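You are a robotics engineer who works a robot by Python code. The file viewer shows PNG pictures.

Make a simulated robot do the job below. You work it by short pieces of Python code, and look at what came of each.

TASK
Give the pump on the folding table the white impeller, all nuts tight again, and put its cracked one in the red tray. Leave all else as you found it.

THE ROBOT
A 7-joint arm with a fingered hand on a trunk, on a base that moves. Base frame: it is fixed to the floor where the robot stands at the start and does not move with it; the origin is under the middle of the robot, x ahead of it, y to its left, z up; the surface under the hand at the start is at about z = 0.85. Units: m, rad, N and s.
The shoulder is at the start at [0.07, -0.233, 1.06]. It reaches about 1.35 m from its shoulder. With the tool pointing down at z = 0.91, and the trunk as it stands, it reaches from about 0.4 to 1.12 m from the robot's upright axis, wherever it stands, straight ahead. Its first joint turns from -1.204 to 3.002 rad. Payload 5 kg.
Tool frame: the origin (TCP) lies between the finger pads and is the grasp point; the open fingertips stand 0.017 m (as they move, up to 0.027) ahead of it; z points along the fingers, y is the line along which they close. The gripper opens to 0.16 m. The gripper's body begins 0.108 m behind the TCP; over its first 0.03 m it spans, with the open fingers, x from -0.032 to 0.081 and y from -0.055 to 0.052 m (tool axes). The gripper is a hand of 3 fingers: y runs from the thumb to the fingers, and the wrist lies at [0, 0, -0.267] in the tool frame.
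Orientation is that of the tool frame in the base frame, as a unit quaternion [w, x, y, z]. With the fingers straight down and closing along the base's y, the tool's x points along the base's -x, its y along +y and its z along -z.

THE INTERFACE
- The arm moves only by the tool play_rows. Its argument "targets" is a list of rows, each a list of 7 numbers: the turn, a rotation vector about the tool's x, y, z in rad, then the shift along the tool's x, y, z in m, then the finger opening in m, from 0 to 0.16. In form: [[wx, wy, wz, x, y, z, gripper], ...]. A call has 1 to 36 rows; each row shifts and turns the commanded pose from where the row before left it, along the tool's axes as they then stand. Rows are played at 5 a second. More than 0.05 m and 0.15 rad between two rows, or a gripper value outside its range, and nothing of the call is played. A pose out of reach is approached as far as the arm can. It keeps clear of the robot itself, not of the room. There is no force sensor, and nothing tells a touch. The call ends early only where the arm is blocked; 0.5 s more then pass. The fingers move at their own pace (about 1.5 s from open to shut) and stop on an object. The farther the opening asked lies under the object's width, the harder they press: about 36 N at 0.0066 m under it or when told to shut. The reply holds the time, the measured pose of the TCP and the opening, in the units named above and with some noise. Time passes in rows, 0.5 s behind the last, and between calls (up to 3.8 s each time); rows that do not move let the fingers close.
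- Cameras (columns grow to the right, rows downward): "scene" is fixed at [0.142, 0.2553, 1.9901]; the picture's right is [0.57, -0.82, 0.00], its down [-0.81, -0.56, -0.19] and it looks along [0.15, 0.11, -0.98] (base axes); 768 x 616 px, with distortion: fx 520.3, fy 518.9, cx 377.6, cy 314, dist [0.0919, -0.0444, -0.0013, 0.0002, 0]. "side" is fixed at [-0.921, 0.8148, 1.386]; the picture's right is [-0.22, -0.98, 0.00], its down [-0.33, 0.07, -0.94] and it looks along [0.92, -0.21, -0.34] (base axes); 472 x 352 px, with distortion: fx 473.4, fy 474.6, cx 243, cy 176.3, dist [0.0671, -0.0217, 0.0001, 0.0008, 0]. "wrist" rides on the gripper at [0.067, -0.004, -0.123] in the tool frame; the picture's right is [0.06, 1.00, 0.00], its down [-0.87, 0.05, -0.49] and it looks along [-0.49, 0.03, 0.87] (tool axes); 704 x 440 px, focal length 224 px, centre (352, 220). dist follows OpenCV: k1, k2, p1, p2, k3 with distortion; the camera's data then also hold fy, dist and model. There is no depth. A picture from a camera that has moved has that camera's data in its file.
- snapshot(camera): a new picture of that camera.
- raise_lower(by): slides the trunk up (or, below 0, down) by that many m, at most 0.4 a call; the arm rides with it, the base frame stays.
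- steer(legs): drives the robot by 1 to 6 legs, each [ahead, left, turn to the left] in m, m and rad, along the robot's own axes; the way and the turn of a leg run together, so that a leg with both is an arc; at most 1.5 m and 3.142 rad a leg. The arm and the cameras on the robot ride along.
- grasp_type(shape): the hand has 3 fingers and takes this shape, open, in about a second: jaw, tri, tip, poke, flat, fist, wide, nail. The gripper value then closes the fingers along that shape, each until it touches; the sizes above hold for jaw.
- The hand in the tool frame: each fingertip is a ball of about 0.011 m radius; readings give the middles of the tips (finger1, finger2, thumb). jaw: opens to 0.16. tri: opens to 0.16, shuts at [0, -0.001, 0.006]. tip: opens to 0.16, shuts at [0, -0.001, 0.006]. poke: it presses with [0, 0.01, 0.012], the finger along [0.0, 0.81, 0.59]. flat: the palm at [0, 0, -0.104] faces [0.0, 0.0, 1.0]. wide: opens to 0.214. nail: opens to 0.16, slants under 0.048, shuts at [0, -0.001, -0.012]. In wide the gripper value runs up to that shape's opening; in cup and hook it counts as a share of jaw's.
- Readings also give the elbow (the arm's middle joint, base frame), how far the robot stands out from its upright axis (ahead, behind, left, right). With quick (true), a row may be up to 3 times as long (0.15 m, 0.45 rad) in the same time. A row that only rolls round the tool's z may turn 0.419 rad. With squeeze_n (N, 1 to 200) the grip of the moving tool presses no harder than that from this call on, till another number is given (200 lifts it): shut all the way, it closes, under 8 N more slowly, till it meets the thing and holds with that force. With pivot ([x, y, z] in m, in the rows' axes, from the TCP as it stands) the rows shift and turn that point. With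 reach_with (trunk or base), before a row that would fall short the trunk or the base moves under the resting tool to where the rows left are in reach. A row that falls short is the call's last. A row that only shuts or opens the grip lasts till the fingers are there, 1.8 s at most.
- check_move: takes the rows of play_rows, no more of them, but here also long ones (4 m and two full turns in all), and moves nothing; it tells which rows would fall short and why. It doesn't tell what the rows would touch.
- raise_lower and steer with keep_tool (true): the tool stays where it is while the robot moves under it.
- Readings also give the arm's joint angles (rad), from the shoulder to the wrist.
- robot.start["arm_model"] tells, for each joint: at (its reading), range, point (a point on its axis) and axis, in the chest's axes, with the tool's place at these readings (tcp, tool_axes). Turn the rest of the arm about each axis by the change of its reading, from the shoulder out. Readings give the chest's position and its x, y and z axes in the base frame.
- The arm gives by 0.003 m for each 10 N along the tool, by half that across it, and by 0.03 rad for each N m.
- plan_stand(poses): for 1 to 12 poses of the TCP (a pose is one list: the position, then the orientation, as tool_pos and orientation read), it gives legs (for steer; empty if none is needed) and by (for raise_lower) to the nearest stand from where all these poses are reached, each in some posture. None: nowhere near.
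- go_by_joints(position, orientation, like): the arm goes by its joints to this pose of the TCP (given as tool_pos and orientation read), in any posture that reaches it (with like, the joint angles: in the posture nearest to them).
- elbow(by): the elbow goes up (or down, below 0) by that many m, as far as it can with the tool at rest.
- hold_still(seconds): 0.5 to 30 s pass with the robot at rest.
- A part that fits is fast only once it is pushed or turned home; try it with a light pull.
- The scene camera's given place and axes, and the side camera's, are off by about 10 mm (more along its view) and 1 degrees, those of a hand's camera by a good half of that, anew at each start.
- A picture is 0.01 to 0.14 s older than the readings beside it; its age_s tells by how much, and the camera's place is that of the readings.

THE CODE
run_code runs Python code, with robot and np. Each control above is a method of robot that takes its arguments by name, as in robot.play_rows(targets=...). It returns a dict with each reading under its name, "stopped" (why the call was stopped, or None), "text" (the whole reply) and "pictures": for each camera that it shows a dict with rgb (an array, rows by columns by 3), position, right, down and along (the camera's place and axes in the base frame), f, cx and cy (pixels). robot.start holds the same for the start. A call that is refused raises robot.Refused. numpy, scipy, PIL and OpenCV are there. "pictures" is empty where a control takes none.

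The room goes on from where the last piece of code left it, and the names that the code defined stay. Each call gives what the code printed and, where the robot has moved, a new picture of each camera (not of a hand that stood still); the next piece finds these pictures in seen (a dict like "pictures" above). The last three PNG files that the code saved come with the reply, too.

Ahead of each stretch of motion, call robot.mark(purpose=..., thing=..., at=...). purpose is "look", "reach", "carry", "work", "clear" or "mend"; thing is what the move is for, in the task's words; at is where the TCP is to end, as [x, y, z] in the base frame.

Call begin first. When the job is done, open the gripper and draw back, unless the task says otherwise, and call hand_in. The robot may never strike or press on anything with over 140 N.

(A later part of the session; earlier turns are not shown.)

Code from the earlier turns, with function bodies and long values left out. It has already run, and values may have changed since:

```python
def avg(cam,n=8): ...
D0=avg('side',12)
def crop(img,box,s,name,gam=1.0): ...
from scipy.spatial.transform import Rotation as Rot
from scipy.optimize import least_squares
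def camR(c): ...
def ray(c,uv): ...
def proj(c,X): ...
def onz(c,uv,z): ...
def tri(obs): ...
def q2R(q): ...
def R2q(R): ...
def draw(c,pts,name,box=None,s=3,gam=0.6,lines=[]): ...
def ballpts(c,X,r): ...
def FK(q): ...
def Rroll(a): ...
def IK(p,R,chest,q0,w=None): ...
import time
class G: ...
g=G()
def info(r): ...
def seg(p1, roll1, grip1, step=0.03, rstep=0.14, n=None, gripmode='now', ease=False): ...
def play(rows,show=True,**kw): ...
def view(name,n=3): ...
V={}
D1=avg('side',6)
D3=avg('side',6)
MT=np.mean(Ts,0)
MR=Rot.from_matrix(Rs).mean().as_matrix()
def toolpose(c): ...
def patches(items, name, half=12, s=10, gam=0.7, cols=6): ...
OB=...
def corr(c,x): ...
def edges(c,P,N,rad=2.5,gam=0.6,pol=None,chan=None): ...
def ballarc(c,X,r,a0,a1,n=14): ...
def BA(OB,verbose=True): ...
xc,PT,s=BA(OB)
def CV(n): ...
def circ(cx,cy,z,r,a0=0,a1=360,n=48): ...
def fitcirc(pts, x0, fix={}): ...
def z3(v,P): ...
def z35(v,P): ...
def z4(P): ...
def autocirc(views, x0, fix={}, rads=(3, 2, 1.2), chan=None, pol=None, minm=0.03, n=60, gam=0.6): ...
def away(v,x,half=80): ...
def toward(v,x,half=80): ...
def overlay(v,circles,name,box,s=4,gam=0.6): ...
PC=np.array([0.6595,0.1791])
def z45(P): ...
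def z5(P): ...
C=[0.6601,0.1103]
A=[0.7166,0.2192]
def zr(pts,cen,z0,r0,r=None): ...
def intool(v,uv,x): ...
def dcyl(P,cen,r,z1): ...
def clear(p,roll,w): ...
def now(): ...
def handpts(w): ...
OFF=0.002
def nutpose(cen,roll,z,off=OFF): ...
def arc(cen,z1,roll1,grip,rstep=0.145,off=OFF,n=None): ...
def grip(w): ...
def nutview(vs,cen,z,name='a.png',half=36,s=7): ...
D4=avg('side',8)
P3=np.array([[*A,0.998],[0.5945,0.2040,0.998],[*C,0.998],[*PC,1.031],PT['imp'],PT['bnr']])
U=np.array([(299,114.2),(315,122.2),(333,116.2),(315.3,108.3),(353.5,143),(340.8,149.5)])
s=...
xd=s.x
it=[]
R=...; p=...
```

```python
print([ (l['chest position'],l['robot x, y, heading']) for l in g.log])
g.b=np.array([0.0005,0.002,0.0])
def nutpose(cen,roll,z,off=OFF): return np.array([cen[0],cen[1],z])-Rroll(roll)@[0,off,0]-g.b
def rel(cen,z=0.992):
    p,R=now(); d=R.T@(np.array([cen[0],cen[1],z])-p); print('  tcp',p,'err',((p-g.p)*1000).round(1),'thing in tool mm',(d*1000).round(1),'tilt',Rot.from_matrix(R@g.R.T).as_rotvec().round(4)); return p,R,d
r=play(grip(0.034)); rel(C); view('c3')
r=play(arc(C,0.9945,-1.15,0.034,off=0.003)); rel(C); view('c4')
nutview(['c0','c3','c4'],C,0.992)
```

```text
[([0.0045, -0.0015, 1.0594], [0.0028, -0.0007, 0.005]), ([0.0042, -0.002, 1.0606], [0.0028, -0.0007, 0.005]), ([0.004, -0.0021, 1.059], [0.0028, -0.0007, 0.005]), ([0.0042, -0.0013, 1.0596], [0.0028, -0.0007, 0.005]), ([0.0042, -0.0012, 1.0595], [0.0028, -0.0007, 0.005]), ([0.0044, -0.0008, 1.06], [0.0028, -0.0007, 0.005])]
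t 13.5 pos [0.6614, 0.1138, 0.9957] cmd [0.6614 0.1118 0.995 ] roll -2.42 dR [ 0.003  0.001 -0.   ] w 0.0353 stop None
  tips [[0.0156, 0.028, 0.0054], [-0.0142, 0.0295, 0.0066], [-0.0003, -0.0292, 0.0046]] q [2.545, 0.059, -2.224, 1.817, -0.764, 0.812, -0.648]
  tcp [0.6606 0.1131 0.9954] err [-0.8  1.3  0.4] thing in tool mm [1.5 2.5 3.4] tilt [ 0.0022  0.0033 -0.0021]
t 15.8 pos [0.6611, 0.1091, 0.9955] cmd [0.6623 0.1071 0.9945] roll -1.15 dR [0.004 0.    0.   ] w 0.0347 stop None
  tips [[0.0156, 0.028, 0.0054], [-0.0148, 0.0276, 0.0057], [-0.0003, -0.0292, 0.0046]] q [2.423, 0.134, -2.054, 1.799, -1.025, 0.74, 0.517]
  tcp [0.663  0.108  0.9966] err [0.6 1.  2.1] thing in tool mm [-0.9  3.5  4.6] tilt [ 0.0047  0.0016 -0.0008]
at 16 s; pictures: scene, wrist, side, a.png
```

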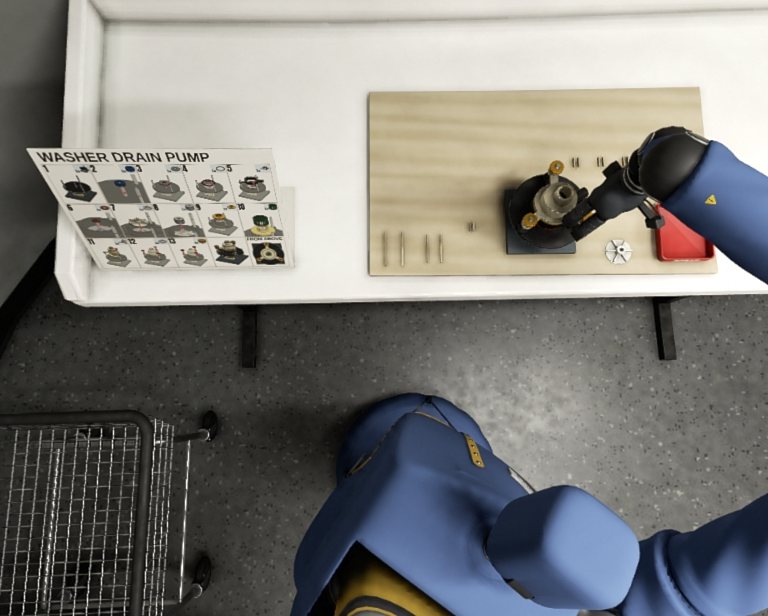

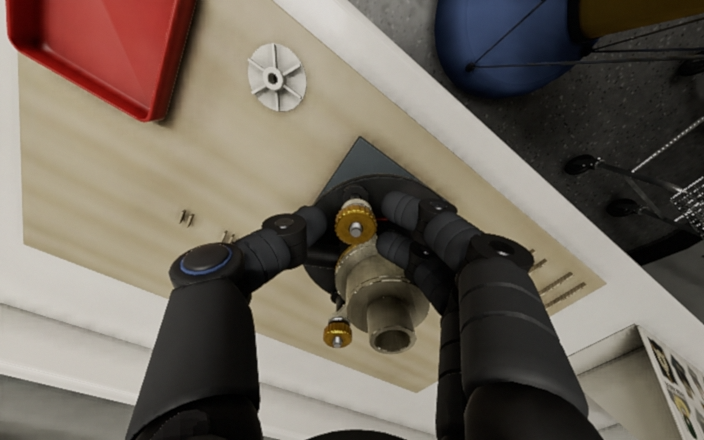

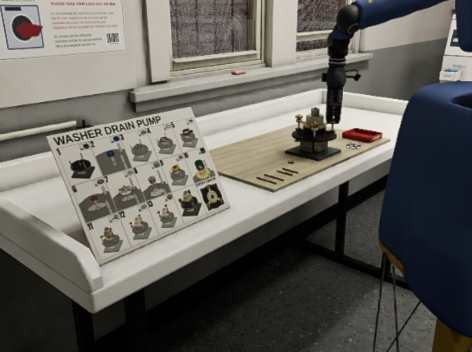

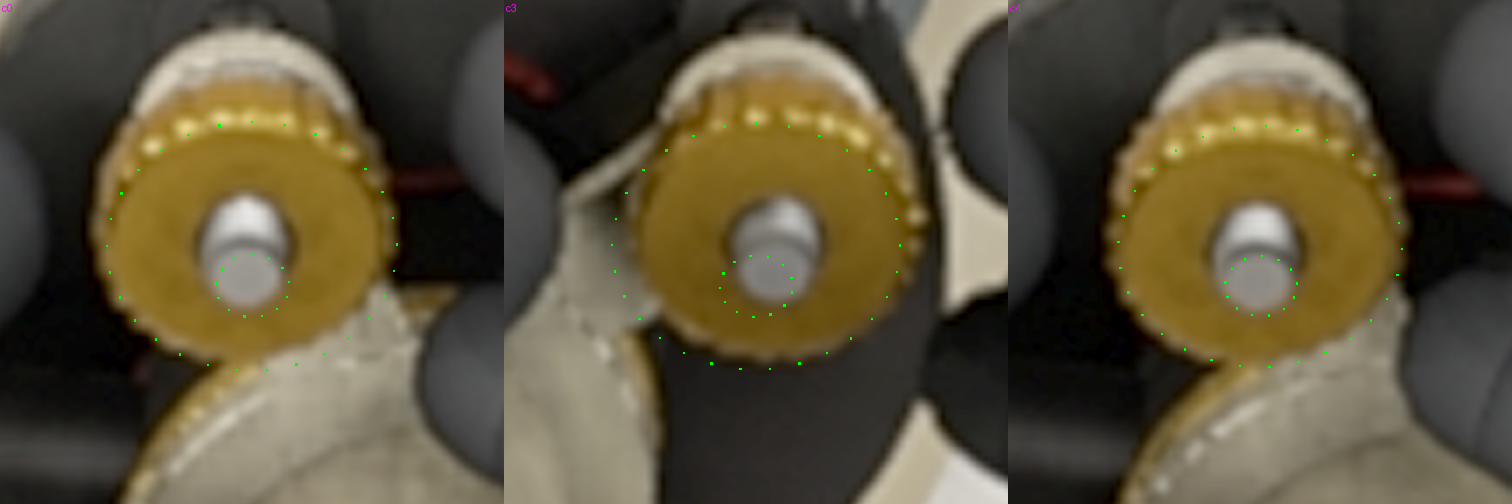

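```python
def TC(v):
    # corrected camera in a frame at the TCP with z up (x,y: tool x, -tool y...) -> use world-aligned pose averaged from both readings
    c=V[v]; p,R=toolpose(c); rd=c['read']
    p2=(p+np.array(rd['tool_pos']))/2; R2=Rot.from_matrix([R,q2R(rd['orientation'])]).mean().as_matrix()
    return p2,R2
def CV(v):
    c=dict(V[v]); p,R=TC(v); Rc=R@MR; c['position']=p+R@MT; c['right'],c['down'],c['along']=Rc.T
    d=corr(c,xc)
    if 'shift' in V[v]: d['position']=d['position']+V[v]['shift']
    return d
def nutmeas(v,cen,z=0.992,show=False):
    c=CV(v); p,R=TC(v); a=np.degrees(np.arctan2(cen[1]-c['position'][1],cen[0]-c['position'][0]))
    st_,e1,n1=autocirc([(c,a-80,a+80)],[*cen,0.9975,0.0035],fix={2:0.9975,3:0.0035},chan=[1,0,-1],pol=1,rads=(4,2,1.2),n=40)
    ho,e2,n2=autocirc([(c,a+120,a+240)],[*st_[:2],z,0.0040],fix={0:st_[0],1:st_[1],3:0.0040},chan=[1,0,-1],pol=1,rads=(3,2,1.2),n=40)
    nt,e3,n3=autocirc([(c,a-60,a+60)],[*st_[:2],z,0.0135],fix={0:st_[0],1:st_[1],3:0.0135},chan=[1,0,-1],pol=-1,rads=(3,2,1.2),n=80)
    d=R.T@(np.array([*st_[:2],z])-p)
    print(v,'stud',st_[:2],e1,'in tool',(d*1000).round(1),'hole z',ho[2].round(4),e2,'rim z',nt[2].round(4),e3,'tcp',p,)
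    return st_,ho,nt
for v in ['c0','c1','c2','c3','c4']: nutmeas(v,C)
```

```text
c0 stud [0.6602 0.1097] 0.09 in tool [2.6 1.2 2.7] hole z 0.9892 0.11 rim z 0.9898 0.2 tcp [0.6625 0.1115 0.9947]
c1 stud [0.6601 0.1099] 0.07 in tool [3.  0.8 2.8] hole z 0.9891 0.07 rim z 0.9895 0.37 tcp [0.6621 0.1122 0.9948]
c2 stud [0.66  0.109] 0.1 in tool [3.  5.1 3.3] hole z 0.9899 0.41 rim z 0.9909 0.47 tcp [0.6611 0.1148 0.9953]
c3 stud [0.6603 0.1086] 0.09 in tool [2.7 4.2 3.6] hole z 0.9903 0.39 rim z 0.9902 0.39 tcp [0.661  0.1135 0.9956]
c4 stud [0.6594 0.1102] 0.08 in tool [-0.4  3.1  4.1] hole z 0.9896 0.16 rim z 0.9904 0.25 tcp [0.662  0.1086 0.9961]
at 16 s; pictures: none, as the robot has not moved
```

```python
def CN(v):
    c=dict(V[v]); p,R=TC(v); Rc=R@MR; c['position']=p+R@MT; c['right'],c['down'],c['along']=Rc.T; return c
def BA(OB,verbose=True):
    keys=list(OB); used=sorted(set(v for o in OB.values() for v in o)); CNs={v:CN(v) for v in used}
    X0=np.array([tri([(corr(CNs[v],xc),uv) for v,uv in OB[k].items()])[0] for k in keys]); nk=len(keys)*3
    def f(z):
        x=z[:7]; X=z[7:7+nk].reshape(-1,3); Dv=z[7+nk:].reshape(-1,6); res=[]
        Cc={v:corr(CNs[v],x+np.r_[Dv[i],0]) for i,v in enumerate(used)}
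        for k,Xk in zip(keys,X):
            for v,uv in OB[k].items(): res+=list((proj(Cc[v],Xk)[0]-uv)/0.3)
        return np.r_[res,(Dv/np.array([0.0004]*3+[0.0008]*3)).ravel(),z[:2]/0.02,((MT+MR@z[:3])[2]-g.camz)/0.0003,z[3:6]/0.012,z[6]/0.002]
    s=least_squares(f,np.r_[xc,X0.ravel(),np.zeros(6*len(used))],loss='soft_l1',x_scale=0.001)
    cov=np.linalg.inv(s.jac.T@s.jac); sd=np.sqrt(np.diag(cov)); no=2*sum(len(o) for o in OB.values())
    print('x',s.x[:7],'sd',sd[:7],'rms',np.sqrt(np.mean((s.fun[:no]*0.3)**2)).round(2),'cam',MT+MR@s.x[:3])
    if verbose:
        for i,k in enumerate(keys): print(k,s.x[7+3*i:10+3*i],sd[7+3*i:10+3*i])
    return s.x[:7],dict(zip(keys,s.x[7:7+nk].reshape(-1,3))),s
def obs_imp(v):
    c=CV(v); X=PT['imp']; x,e,n=autocirc([(c,0,360)],[*X,0.004],fix={2:X[2]},pol=1,rads=(4,2,1.2),n=24); return tuple(proj(c,x[:3])[0].round(2))
def obs_stud(v,k):
    c=CV(v); X=PT[k]; a=np.degrees(np.arctan2(X[1]-c['position'][1],X[0]-c['position'][0]))
    x,e,n=autocirc([(c,a-90,a+90)],[*X[:2],0.9975,0.0033],fix={2:0.9975,3:0.0033},chan=[1,0,-1],pol=1,rads=(3,2,1.2),n=40); return tuple(proj(c,x[:3])[0].round(2))
new=[]
for v in ['c0','c3','c4']:
    OB['imp'][v]=obs_imp(v); OB['C'][v]=obs_stud(v,'C'); OB['A'][v]=obs_stud(v,'A'); new+=[('imp',v),('C',v),('A',v)]
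OB['B']['c3']=obs_stud('c3','B'); new.append(('B','c3'))
for k,v in (('bnr','c0'),('bnr','c4'),('bfr','c0'),('bfr','c4')):
    OB[k][v]=tuple(proj(CV(v),PT[k])[0].round(1)); new.append((k,v))
print([(k,v,OB[k][v]) for k,v in new[-4:]])
patches([(V[v],OB[k][v],k+' '+v) for k,v in new],'a.png',half=10,s=10,cols=7)
```

```text
Traceback (most recent call last):
  File "code23", line 23, in obs_stud
    x,e,n=autocirc([(c,a-90,a+90)],[*X[:2],0.9975,0.0033],fix={2:0.9975,3:0.0033},chan=[1,0,-1],pol=1,rads=(3,2,1.2),n=40); return tuple(proj(c,x[:3])[0].round(2))
          ~~~~~~~~^^^^^^^^^^^^^^^^^^^^^^^^^^^^^^^^^^^^^^^^^^^^^^^^^^^^^^^^^^^^^^^^^^^^^^^^^^^^^^^^^^^^^^^^^^^^^^^^^^^^^^^^
  File "code14", line 13, in autocirc
    x,e=fitcirc(pts,x,fix)
        ~~~~~~~^^^^^^^^^^^
  File "code13", line 33, in fitcirc
    s=least_squares(f,np.array(x0,float)[free],loss='soft_l1',f_scale=0.25,x_scale=0.001); return full(s.x),np.sqrt(np.mean(s.fun**2))
  File "code13", line 32, in f
    x=full(y); X=O+D*((x[2]-O[:,2])/D[:,2])[:,None]; return (np.hypot(X[:,0]-x[0],X[:,1]-x[1])-x[3])*1000
                            ~^^^^^
IndexError: too many indices for array: array is 1-dimensional, but 2 were indexed
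at 16 s; pictures: none, as the robot has not moved
```

```python
new=[]
for v in ['c0','c3','c4']:
    for k in ['imp','C','A','B','bnr','bfr']:
        if k=='B' and v!='c3': continue
        uv=tuple(proj(CV(v),PT[k])[0].round(1))
        try:
            if k=='imp': uv=obs_imp(v)
            elif k in 'ABC': uv=obs_stud(v,k)
        except Exception as e: print('fail',k,v)
        new.append((k,v,uv))
print([(k,v,tuple(map(float,uv))) for k,v,uv in new])
patches([(V[v],uv,k+' '+v) for k,v,uv in new],'a.png',half=10,s=10,cols=8)
```

```text
fail B c3
[('imp', 'c0', (266.64, 78.94)), ('C', 'c0', (353.34, 230.48)), ('A', 'c0', (339.64, 344.66)), ('bnr', 'c0', (358.3, 134.6)), ('bfr', 'c0', (32.0, 253.3)), ('imp', 'c3', (428.3, 63.06)), ('C', 'c3', (357.97, 229.97)), ('A', 'c3', (179.05, 254.94)), ('B', 'c3', (315.0, 335.1)), ('bnr', 'c3', (389.4, 166.6)), ('bfr', 'c3', (-555.3, -1378.2)), ('imp', 'c4', (272.48, 78.79)), ('C', 'c4', (355.9, 233.55)), ('A', 'c4', (337.14, 345.25)), ('bnr', 'c4', (360.3, 137.2)), ('bfr', 'c4', (24.5, 244.3))]
at 16 s; pictures: a.png
```

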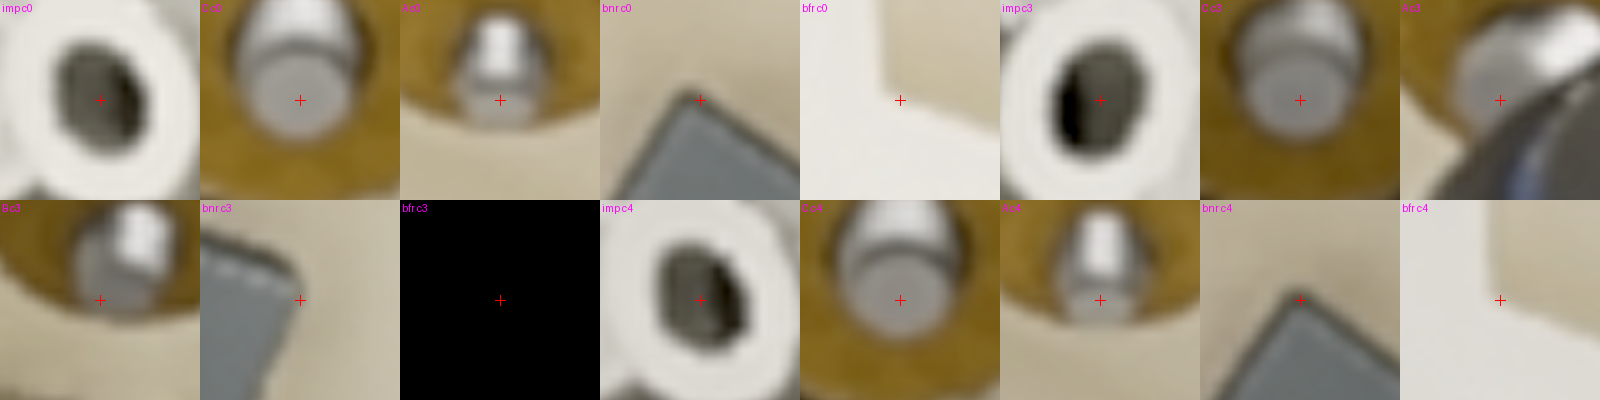

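```python
add={('imp','c0'):(266.64,78.94),('C','c0'):(353.3,229.9),('A','c0'):(339.6,345.4),('bnr','c0'):(357.1,133.7),('bfr','c0'):(30.5,252.5),
('imp','c3'):(428.3,63.06),('C','c3'):(357.9,229.4),('B','c3'):(316.4,335.0),('bnr','c3'):(389.7,165.5),
('imp','c4'):(272.48,78.79),('C','c4'):(355.9,233.0),('A','c4'):(337.1,345.9),('bnr','c4'):(360.0,136.3),('bfr','c4'):(23.7,243.8)}
OB['A'].pop('c3',None)
for (k,v),uv in add.items(): OB[k][v]=uv
xc,PT,s=BA(OB); print((s.fun[:74]*0.3).round(1))
for v in ['c0','c1','c3','c4']: nutmeas(v,C)
```

```text
x [-0.0002 -0.0097 -0.0061 -0.001  -0.0027 -0.003   0.0011] sd [0.0004 0.0004 0.0004 0.0015 0.0023 0.0036 0.002 ] rms 0.21 cam [ 0.0776 -0.0049 -0.123 ]
C [0.6606 0.1098 0.9975] [0.0003 0.0003 0.0007]
B [0.5962 0.2037 0.9978] [0.0007 0.0007 0.0009]
A [0.7186 0.219  0.9976] [0.0008 0.0009 0.0009]
imp [0.6997 0.0001 0.8776] [0.0005 0.0005 0.0015]
bnr [0.6417 0.0764 0.8708] [0.0004 0.0003 0.0015]
bnl [0.559  0.1978 0.8747] [0.0008 0.0009 0.0015]
bfr [1.1373 0.0481 0.8594] [0.0043 0.0021 0.0026]
[-0.   0.1  0.5  0.   0.  -0.3 -0.1 -0.1 -0.1 -0.1 -0.   0.4 -0.1  0.  -0.1  0.1  0.2 -0.1 -0.  -0.1 -0.   0.   0.   0.   0.  -0.1  0.1  0.3 -0.1 -0.1  0.3
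  0.2 -0.1 -0.1  0.2 -0.1 -0.1  0.   0.  -0.2 -0.2  0.  -0.1 -0.2 -0.2  0.1 -0.2  0.4  0.  -0.3  0.2  0.2  0.2  0.2  0.3 -0.6  0.3  0.3  0.  -0.8 -0.1  0.5
 -0.2  0.  -0.1 -0.  -0.  -0.  -0.2 -0.1  0.1  0.1  0.   0.1]
c0 stud [0.6612 0.1096] 0.09 in tool [2.3 0.2 2.7] hole z 0.9892 0.11 rim z 0.9898 0.18 tcp [0.6625 0.1115 0.9947]
c1 stud [0.6611 0.1097] 0.06 in tool [ 2.7 -0.1  2.8] hole z 0.9891 0.07 rim z 0.9895 0.39 tcp [0.6621 0.1122 0.9948]
c3 stud [0.6607 0.1095] 0.09 in tool [2.4 3.2 3.6] hole z 0.9903 0.38 rim z 0.9904 0.38 tcp [0.661  0.1135 0.9956]
c4 stud [0.6604 0.1101] 0.08 in tool [-0.8  2.1  4.1] hole z 0.9896 0.16 rim z 0.9903 0.27 tcp [0.662  0.1086 0.9961]
at 16 s; pictures: none, as the robot has not moved
```

```python
C=[0.6606,0.1098]; g.b=np.array([0.0,0.0018,0.0008])
r=play(seg(nutpose(C,-1.15,0.9935),-1.15,0.034,n=1)+grip(0.0),squeeze_n=18); view('c5')
r=play(arc(C,0.994,-2.42,0.0)); view('c6')
for v in ['c5','c6']: nutmeas(v,C)
nutview(['c4','c5','c6'],C,0.991)
```

```text
t 17.3 pos [0.6616, 0.1089, 0.9933] cmd [0.6624 0.1072 0.9927] roll -1.15 dR [0.001 0.003 0.003] w 0.0184 stop None
  tips [[0.0145, 0.0157, 0.0064], [-0.0148, 0.0215, 0.0068], [0.0001, -0.022, 0.0048]] q [2.419, 0.133, -2.054, 1.801, -1.025, 0.738, 0.517]
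t 19.5 pos [0.6657, 0.1093, 0.9932] cmd [0.6619 0.1095 0.9932] roll -2.42 dR [ 0.001  0.002 -0.004] w 0.013 stop None
  tips [[0.0146, 0.0042, 0.0037], [-0.0148, 0.0158, 0.0053], [0.0008, -0.0159, 0.0028]] q [2.534, 0.065, -2.217, 1.813, -0.787, 0.806, -0.661]
c5 stud [0.6605 0.1083] 0.06 in tool [-0.6  1.5  1.5] hole z 0.9892 0.12 rim z 0.99 0.34 tcp [0.6615 0.1072 0.9935]
c6 stud [0.6617 0.1092] 0.12 in tool [-2.8  3.3  1.8] hole z 0.9903 0.38 rim z 0.9899 0.4 tcp [0.6661 0.1098 0.9938]
at 20 s; pictures: scene, wrist, side, a.png
```

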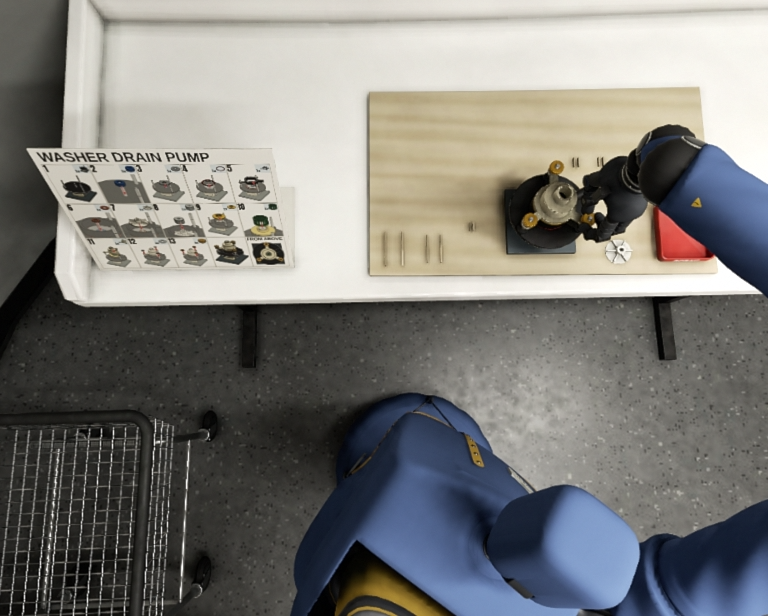

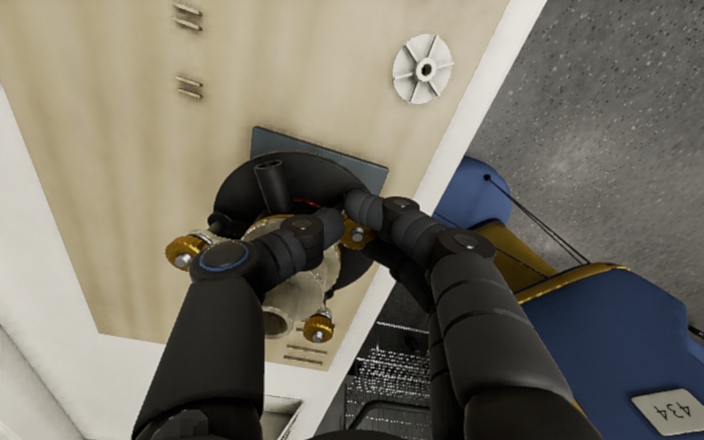

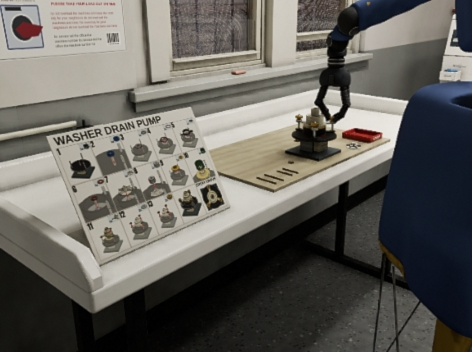

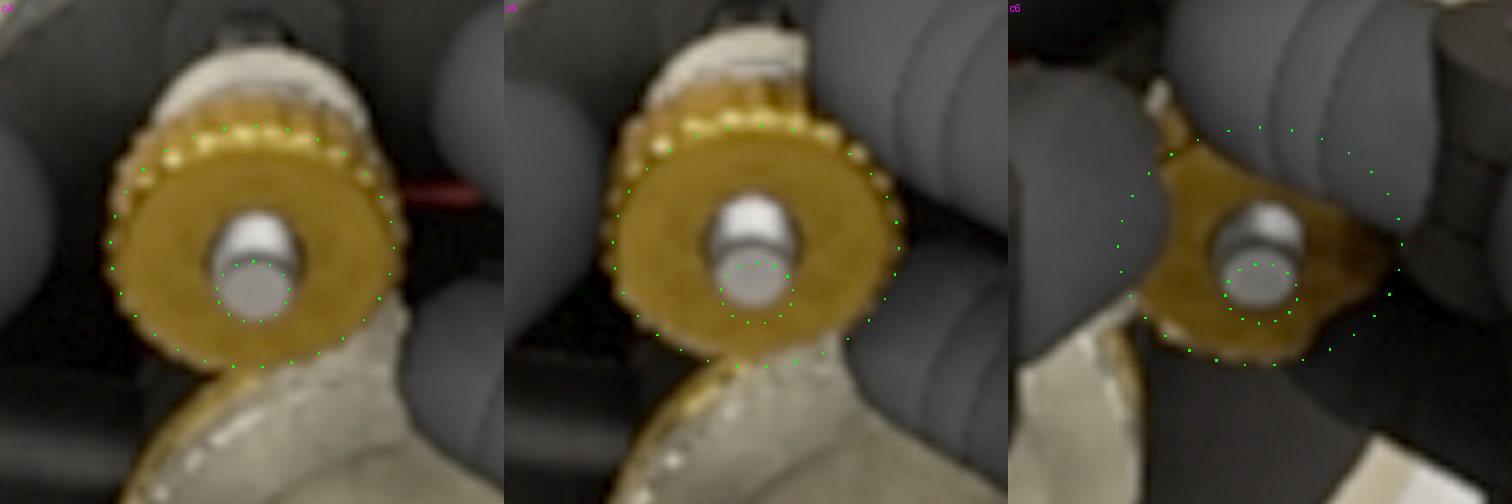

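```python
D5=avg('side',8); S5=avg('scene',8)
c=CV('c6'); p,R=TC('c6')
pts=np.vstack([ballarc(c,p+R@np.array(f),0.011,0,360,40)[0] for f in V['c6']['read']['fingertips']])
draw(c,pts,'a.png',(300,170,430,280),9,0.4)
crop(D5['rgb'],(305,85,365,135),14,'b.png',0.5)
crop(S5['rgb'],(560,185,630,245),12,'c.png',0.5)
```

```text
at 20 s; pictures: a.png, b.png, c.png
```

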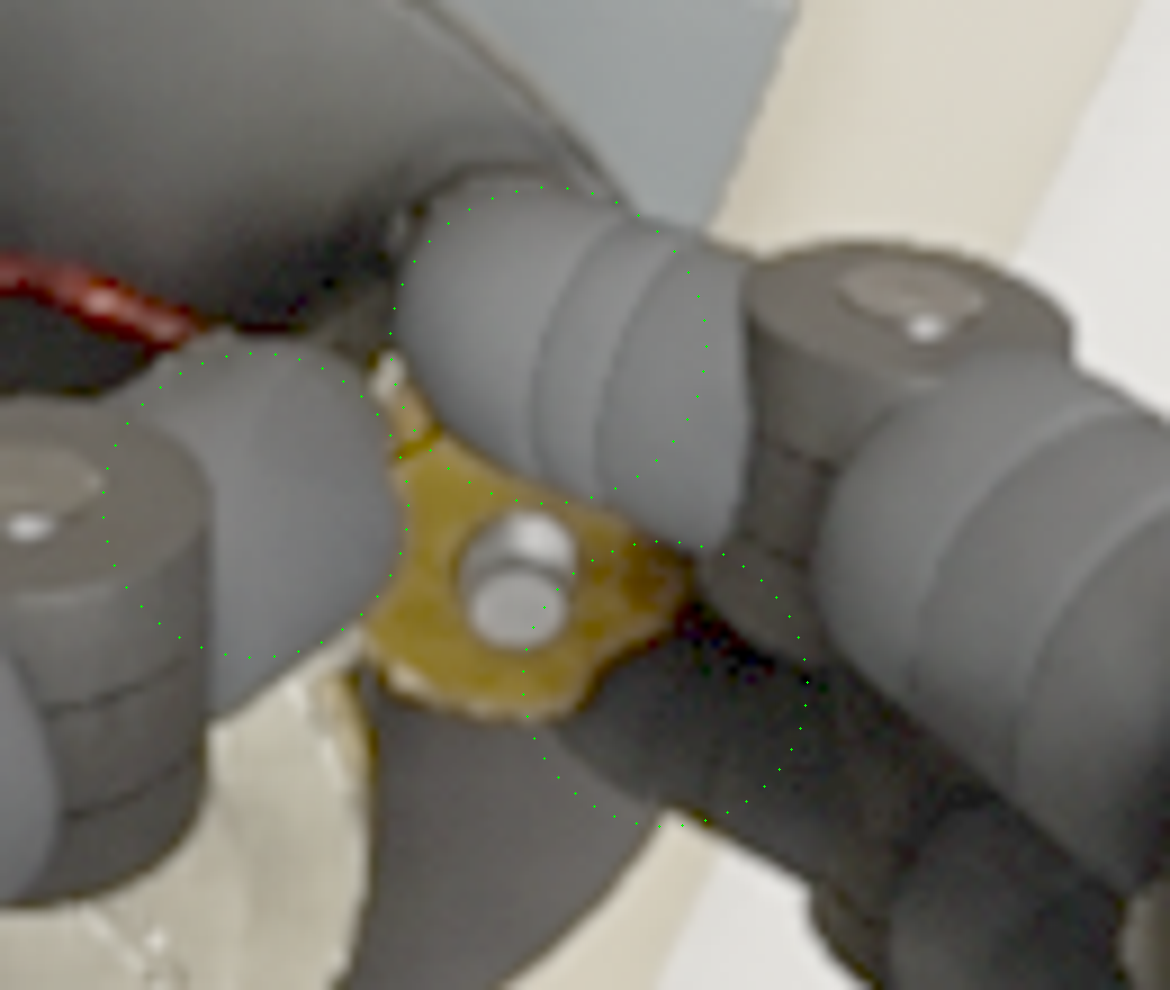

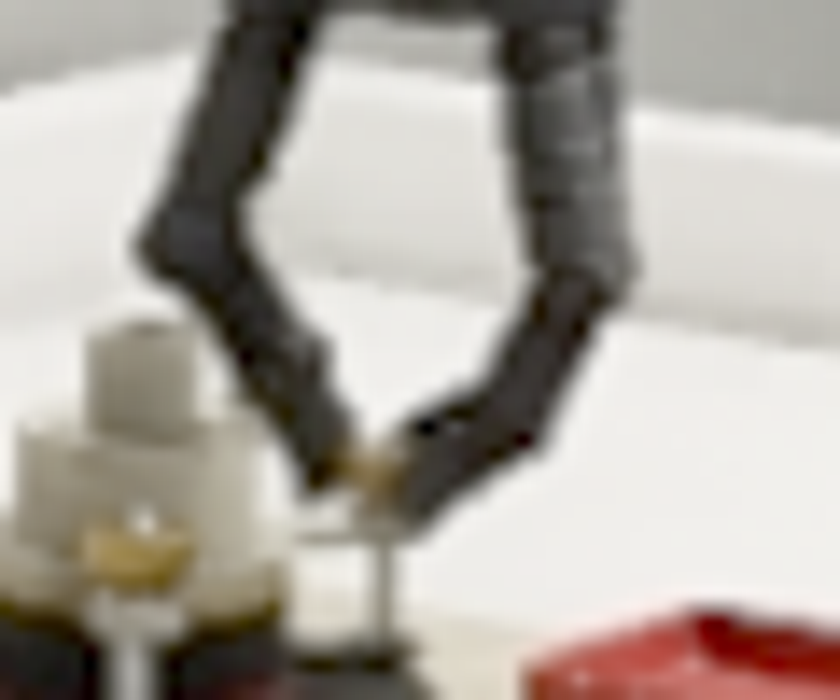

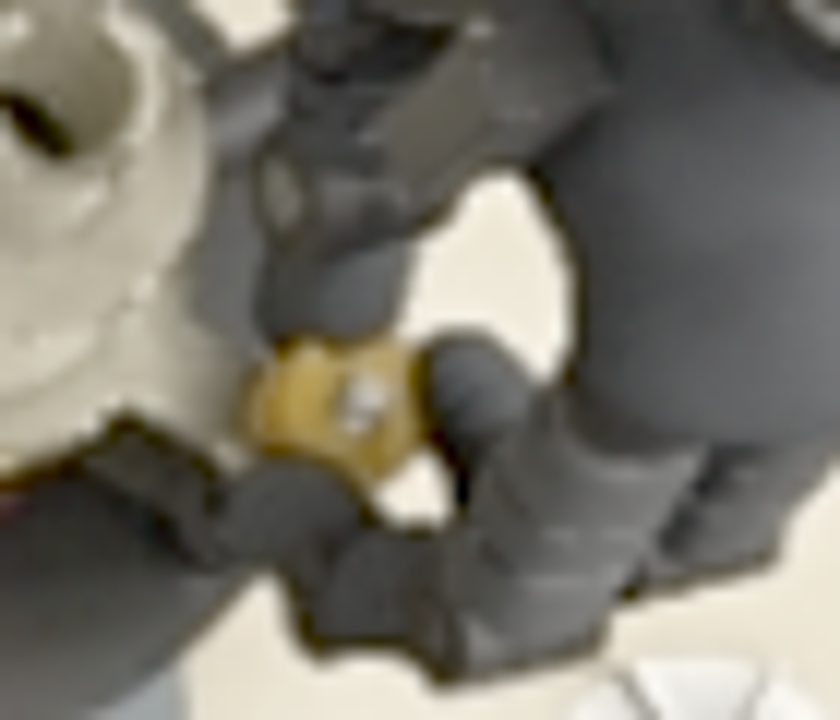

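```python
r=play(grip(0.034)+arc(C,0.9935,-1.15,0.034)); view('c7',5)
for v in ['c0','c4','c7']: nutmeas(v,C)
nutview(['c0','c4','c7'],C,0.991)
```

```text
t 23.1 pos [0.6606, 0.1102, 0.9924] cmd [0.6624 0.1072 0.9927] roll -1.15 dR [-0.     0.004 -0.002] w 0.0347 stop None
  tips [[0.0146, 0.0265, 0.0061], [-0.0146, 0.0271, 0.0079], [0.0003, -0.029, 0.0042]] q [2.417, 0.129, -2.054, 1.798, -1.026, 0.74, 0.517]
c0 stud [0.6612 0.1096] 0.09 in tool [2.3 0.2 2.7] hole z 0.9892 0.11 rim z 0.9898 0.19 tcp [0.6625 0.1115 0.9947]
c4 stud [0.6604 0.1101] 0.07 in tool [-0.8  2.1  4.1] hole z 0.9896 0.16 rim z 0.9903 0.27 tcp [0.662  0.1086 0.9961]
c7 stud [0.66   0.1105] 0.09 in tool [-0.1  2.2  0.9] hole z 0.9898 0.14 rim z 0.9903 0.27 tcp [0.6619 0.1095 0.9929]
at 23 s; pictures: scene, wrist, side, a.png
```

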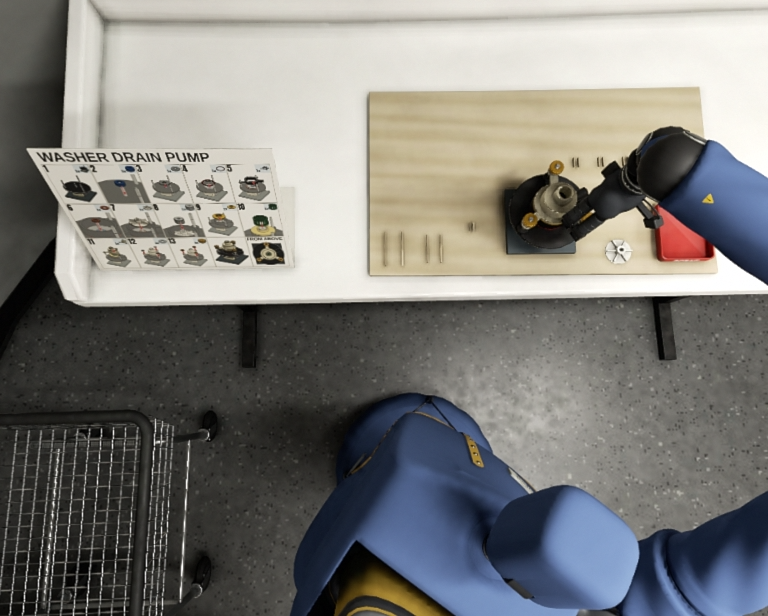

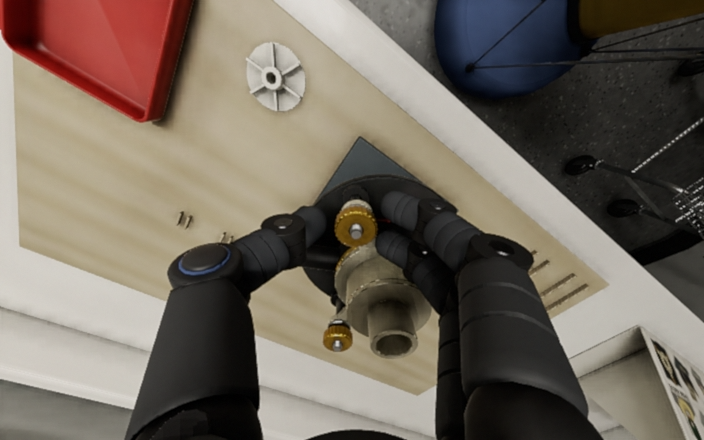

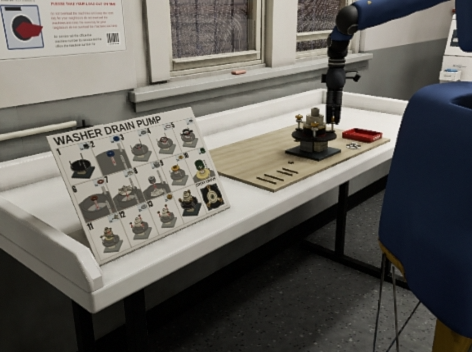

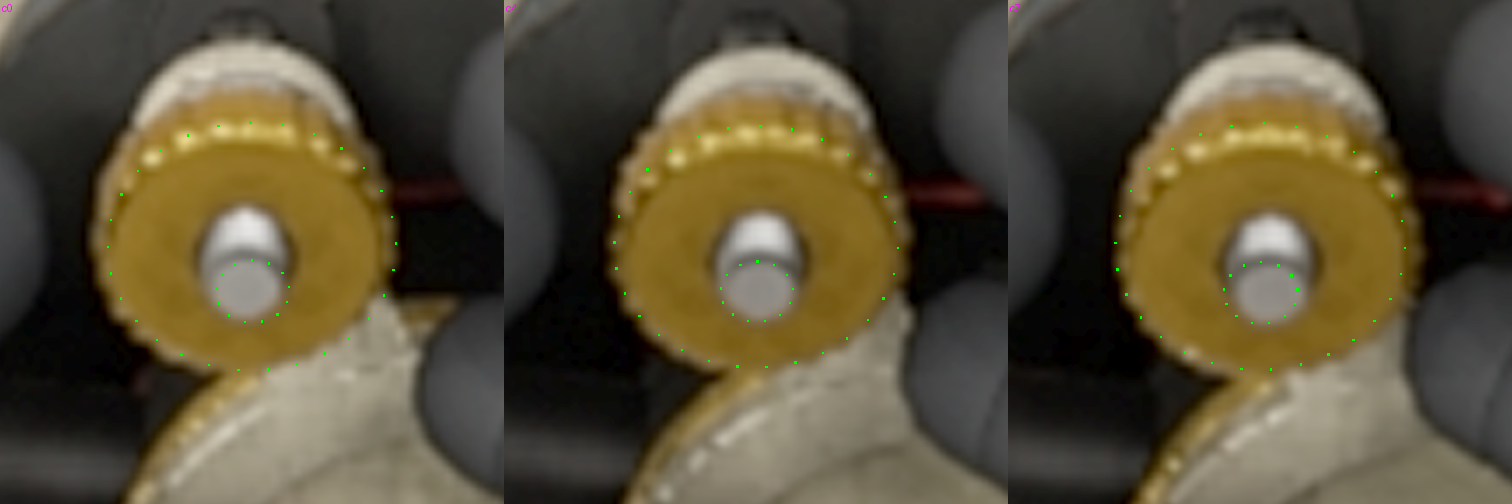

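```python
t0=time.time()
def rollrows(cen,roll1,w,n=4,off=OFF):
    # roll-only rows about the pivot (0,off,0)
    piv=g.p+Rroll(g.roll)@[0,off,0]; da=(roll1-g.roll)/n
    g.roll=roll1; g.R=Rroll(roll1); g.p=piv-g.R@[0,off,0]; g.grip=w
    return [[0,0,float(da),0,0,0,float(w)] for _ in range(n)]
def strokes(cen,ra,rb,k,wo=0.032,back_last=True):
    rows=[]
    for i in range(k):
        rows+=grip(0.0)+rollrows(cen,rb,0.0)
        if i<k-1 or back_last: rows+=grip(wo)+rollrows(cen,ra,wo)
    return rows
r=play(strokes(C,-1.15,-2.44,3),squeeze_n=10,pivot=[0,OFF,0]); view('c8',5); nutmeas('c8',C)
nutview(['c0','c7','c8'],C,0.991); print(time.time()-t0)
```

```text
t 34.9 pos [0.6608, 0.1098, 0.9924] cmd [0.6624 0.1072 0.9927] roll -1.15 dR [ 0.006 -0.001  0.002] w 0.0326 stop None
  tips [[0.0146, 0.0265, 0.0061], [-0.0154, 0.0266, 0.0063], [-0.0005, -0.0288, 0.0054]] q [2.416, 0.134, -2.051, 1.801, -1.028, 0.733, 0.515]
c8 stud [0.6594 0.1103] 0.11 in tool [-0.   2.7  0.9] hole z 0.9904 0.13 rim z 0.9911 0.29 tcp [0.6619 0.1092 0.9929]
31.040317058563232
at 35 s; pictures: scene, wrist, side, a.png
```

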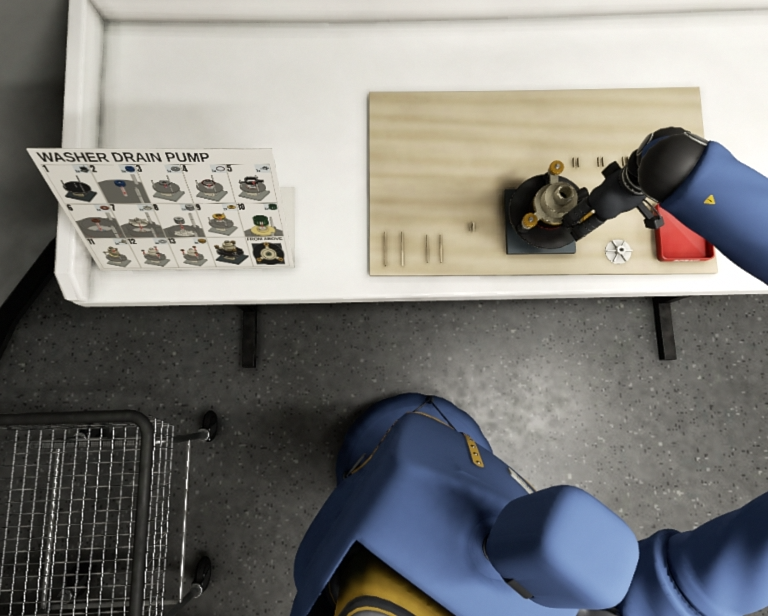

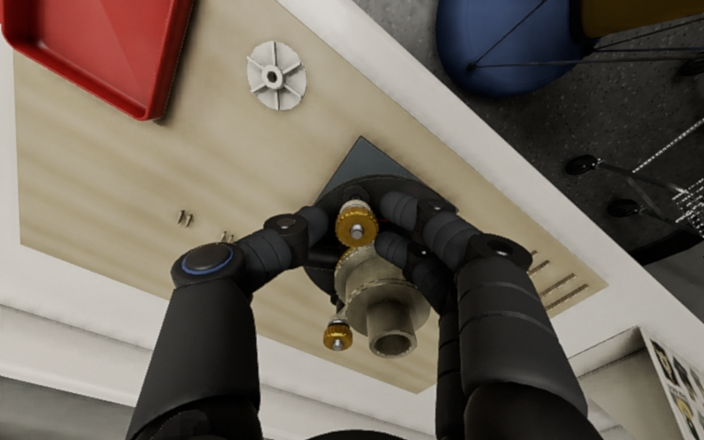

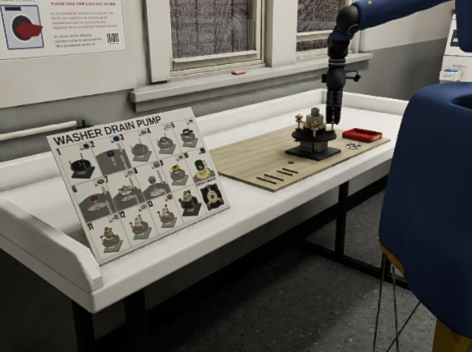

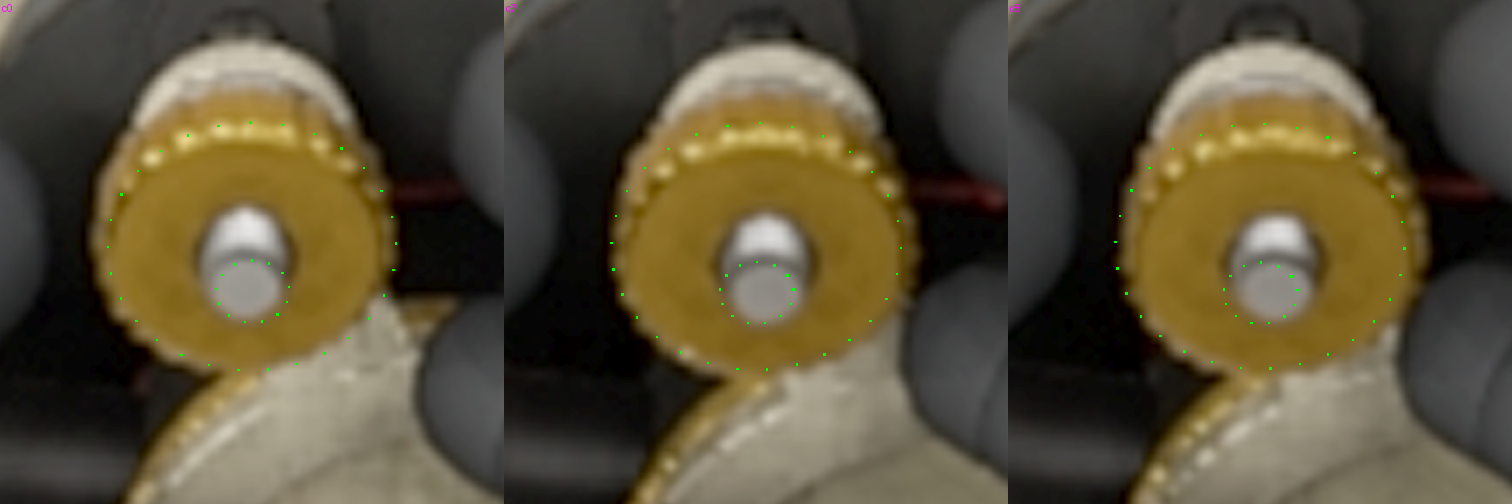

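```python
def unscrew(cen,ra,rb,k,zn,name,lift=0.002,sq=10):
    # k strokes starting open at ra; the last one rises by lift and stays gripped. zn: TCP height
    if k>1:
        r=play(strokes(cen,ra,rb,k-1),squeeze_n=sq,pivot=[0,OFF,0],show=False)
        if r['stopped']: return
    r=play(grip(0.0)+arc(cen,zn+lift,rb,0.0,rstep=0.33),squeeze_n=sq,quick=True); view(name); nutmeas(name,cen)
unscrew(C,-1.15,-2.44,3,0.9935,'c9')
nutview(['c3','c9'],C,0.991)
```

```text
t 44.7 pos [0.6623, 0.1089, 0.9931] cmd [0.6619 0.1095 0.9947] roll -2.44 dR [-0.002  0.005  0.004] w 0.0164 stop None
  tips [[0.0146, 0.0173, 0.0058], [-0.0164, 0.0185, 0.0059], [0.0004, -0.0215, 0.0049]] q [2.532, 0.066, -2.213, 1.817, -0.792, 0.806, -0.688]
c9 stud [0.6612 0.1094] 0.11 in tool [-1.2  1.2  1. ] hole z 0.9914 0.4 rim z 0.9913 0.26 tcp [0.6629 0.1095 0.993 ]
at 45 s; pictures: scene, wrist, side, a.png
```

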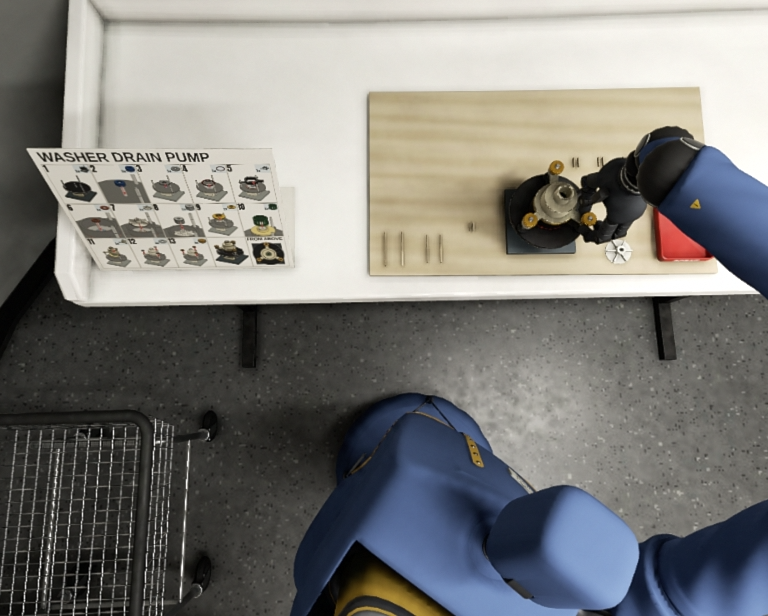

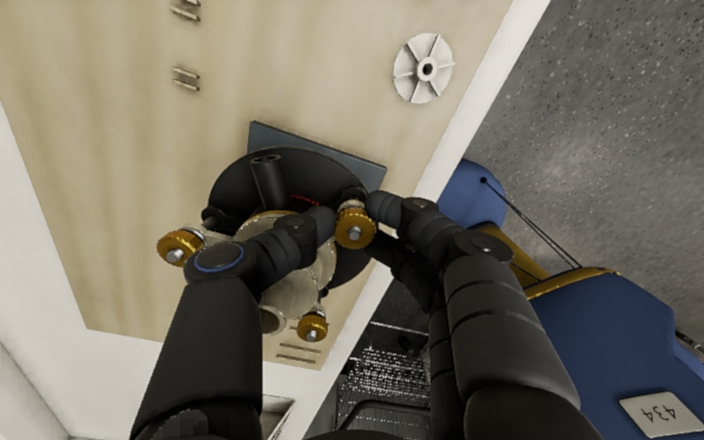

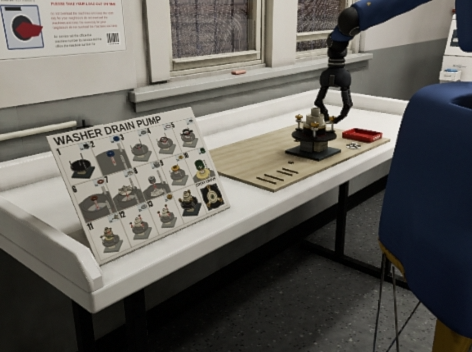

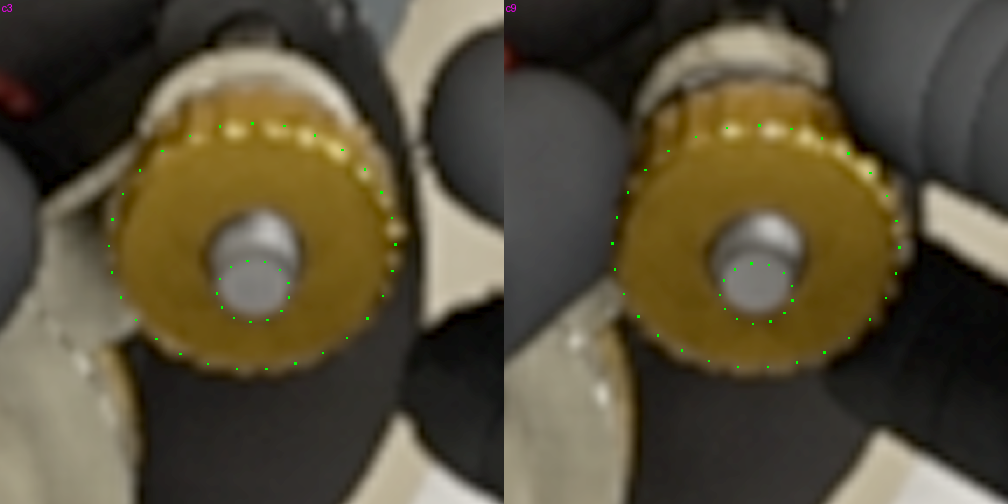

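```python
def back(cen,ra,zn,wo=0.032): return grip(wo)+arc(cen,zn,ra,wo,rstep=0.33)
r=play(back(C,-1.15,0.9945),quick=True); view('c10',5); nutmeas('c10',C)
unscrew(C,-1.15,-2.44,4,0.9945,'c11',lift=0.003)
nutview(['c8','c10','c11'],C,0.991)
```

```text
t 47.1 pos [0.6621, 0.1097, 0.9921] cmd [0.6624 0.1072 0.9937] roll -1.15 dR [-0.     0.004 -0.007] w 0.0303 stop None
  tips [[0.0148, 0.0272, 0.0065], [-0.0159, 0.0275, 0.0071], [0.0002, -0.0277, 0.0052]] q [2.41, 0.133, -2.046, 1.796, -1.038, 0.737, 0.517]
c10 stud [0.6607 0.1094] 0.09 in tool [0.5 2.  0.2] hole z 0.9909 0.12 rim z 0.9915 0.29 tcp [0.6627 0.109  0.9921]
t 60.5 pos [0.6633, 0.1108, 0.9958] cmd [0.6619 0.1095 0.9967] roll -2.44 dR [0.001 0.002 0.006] w 0.0115 stop None
  tips [[0.015, 0.014, 0.0058], [-0.015, 0.0179, 0.0062], [0.0006, -0.0202, 0.0051]] q [2.532, 0.07, -2.206, 1.815, -0.801, 0.805, -0.695]
c11 stud [0.6605 0.1105] 0.14 in tool [-2.3  2.4  4. ] hole z 0.9917 0.38 rim z 0.9921 0.3 tcp [0.6637 0.1109 0.996 ]
at 61 s; pictures: scene, wrist, side, a.png
```

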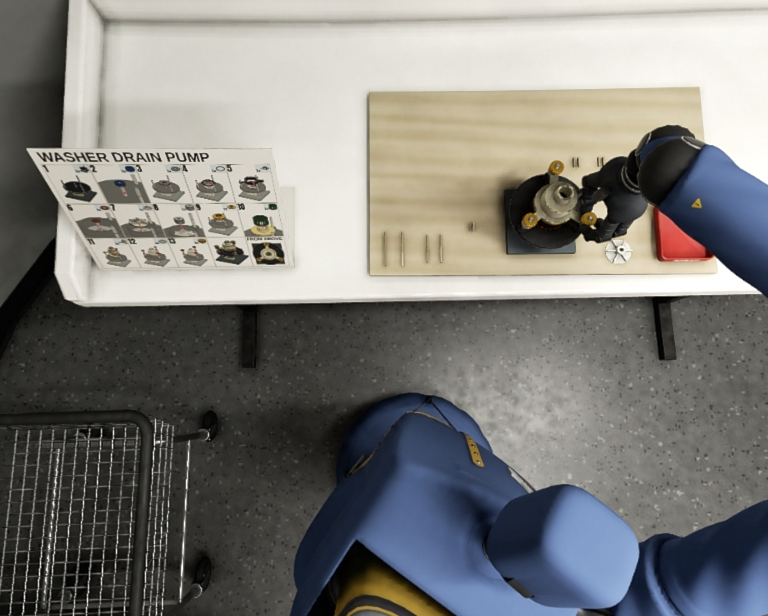

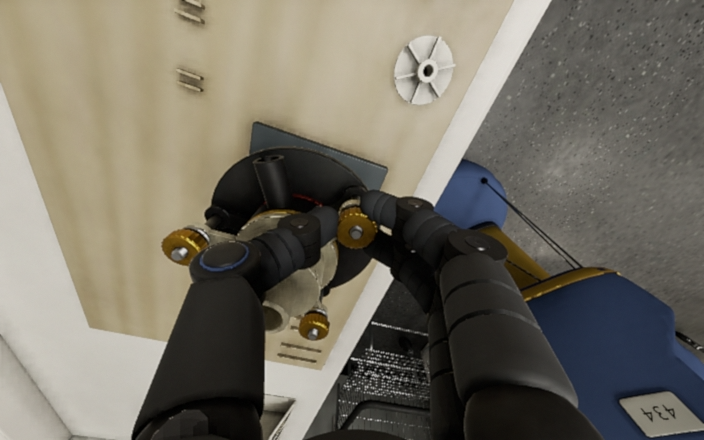

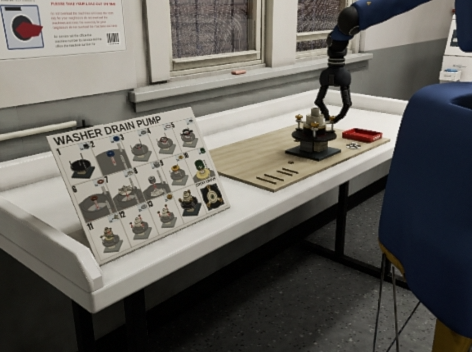

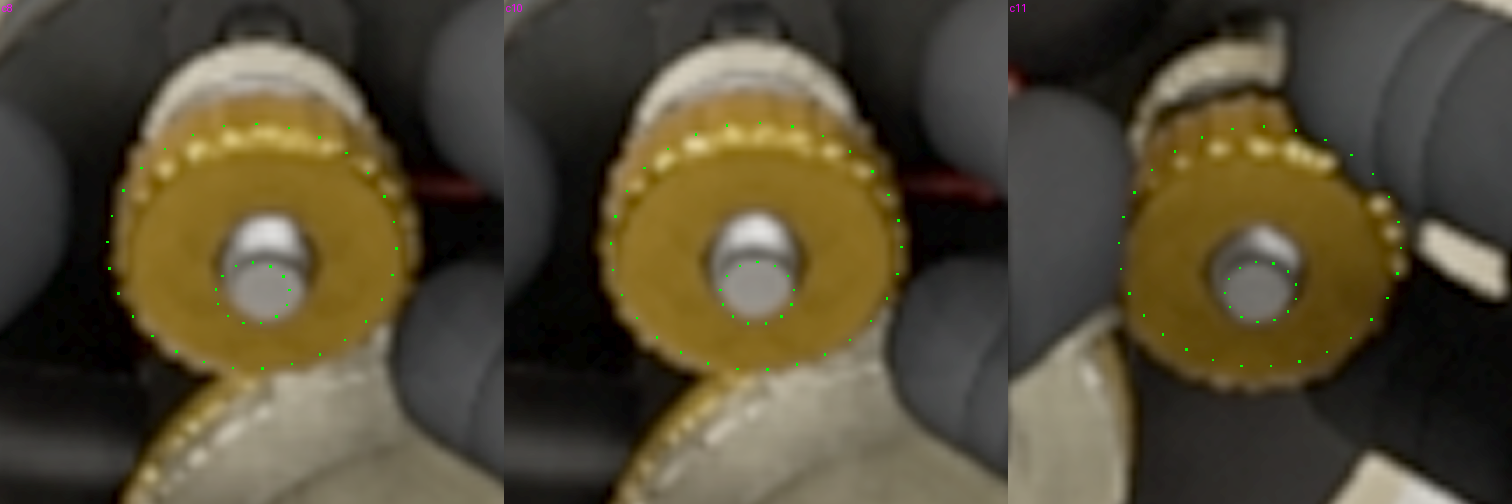

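```python
r=play(back(C,-1.15,0.9955),quick=True,show=False)
unscrew(C,-1.15,-2.44,3,0.9955,'c12',lift=0.003)
nutview(['c9','c11','c12'],C,0.993)
```

```text
t 72.0 pos [0.6617, 0.112, 0.9961] cmd [0.6619 0.1095 0.9977] roll -2.44 dR [-0.006  0.002  0.006] w 0.0182 stop None
  tips [[0.0153, 0.0189, 0.0069], [-0.015, 0.0177, 0.0063], [-0.001, -0.0211, 0.0047]] q [2.536, 0.065, -2.21, 1.813, -0.799, 0.81, -0.691]
c12 stud [0.661  0.1103] 0.08 in tool [-0.5  2.   4.4] hole z 0.9934 0.49 rim z 0.9928 0.26 tcp [0.6626 0.1115 0.9964]
at 72 s; pictures: scene, wrist, side, a.png
```

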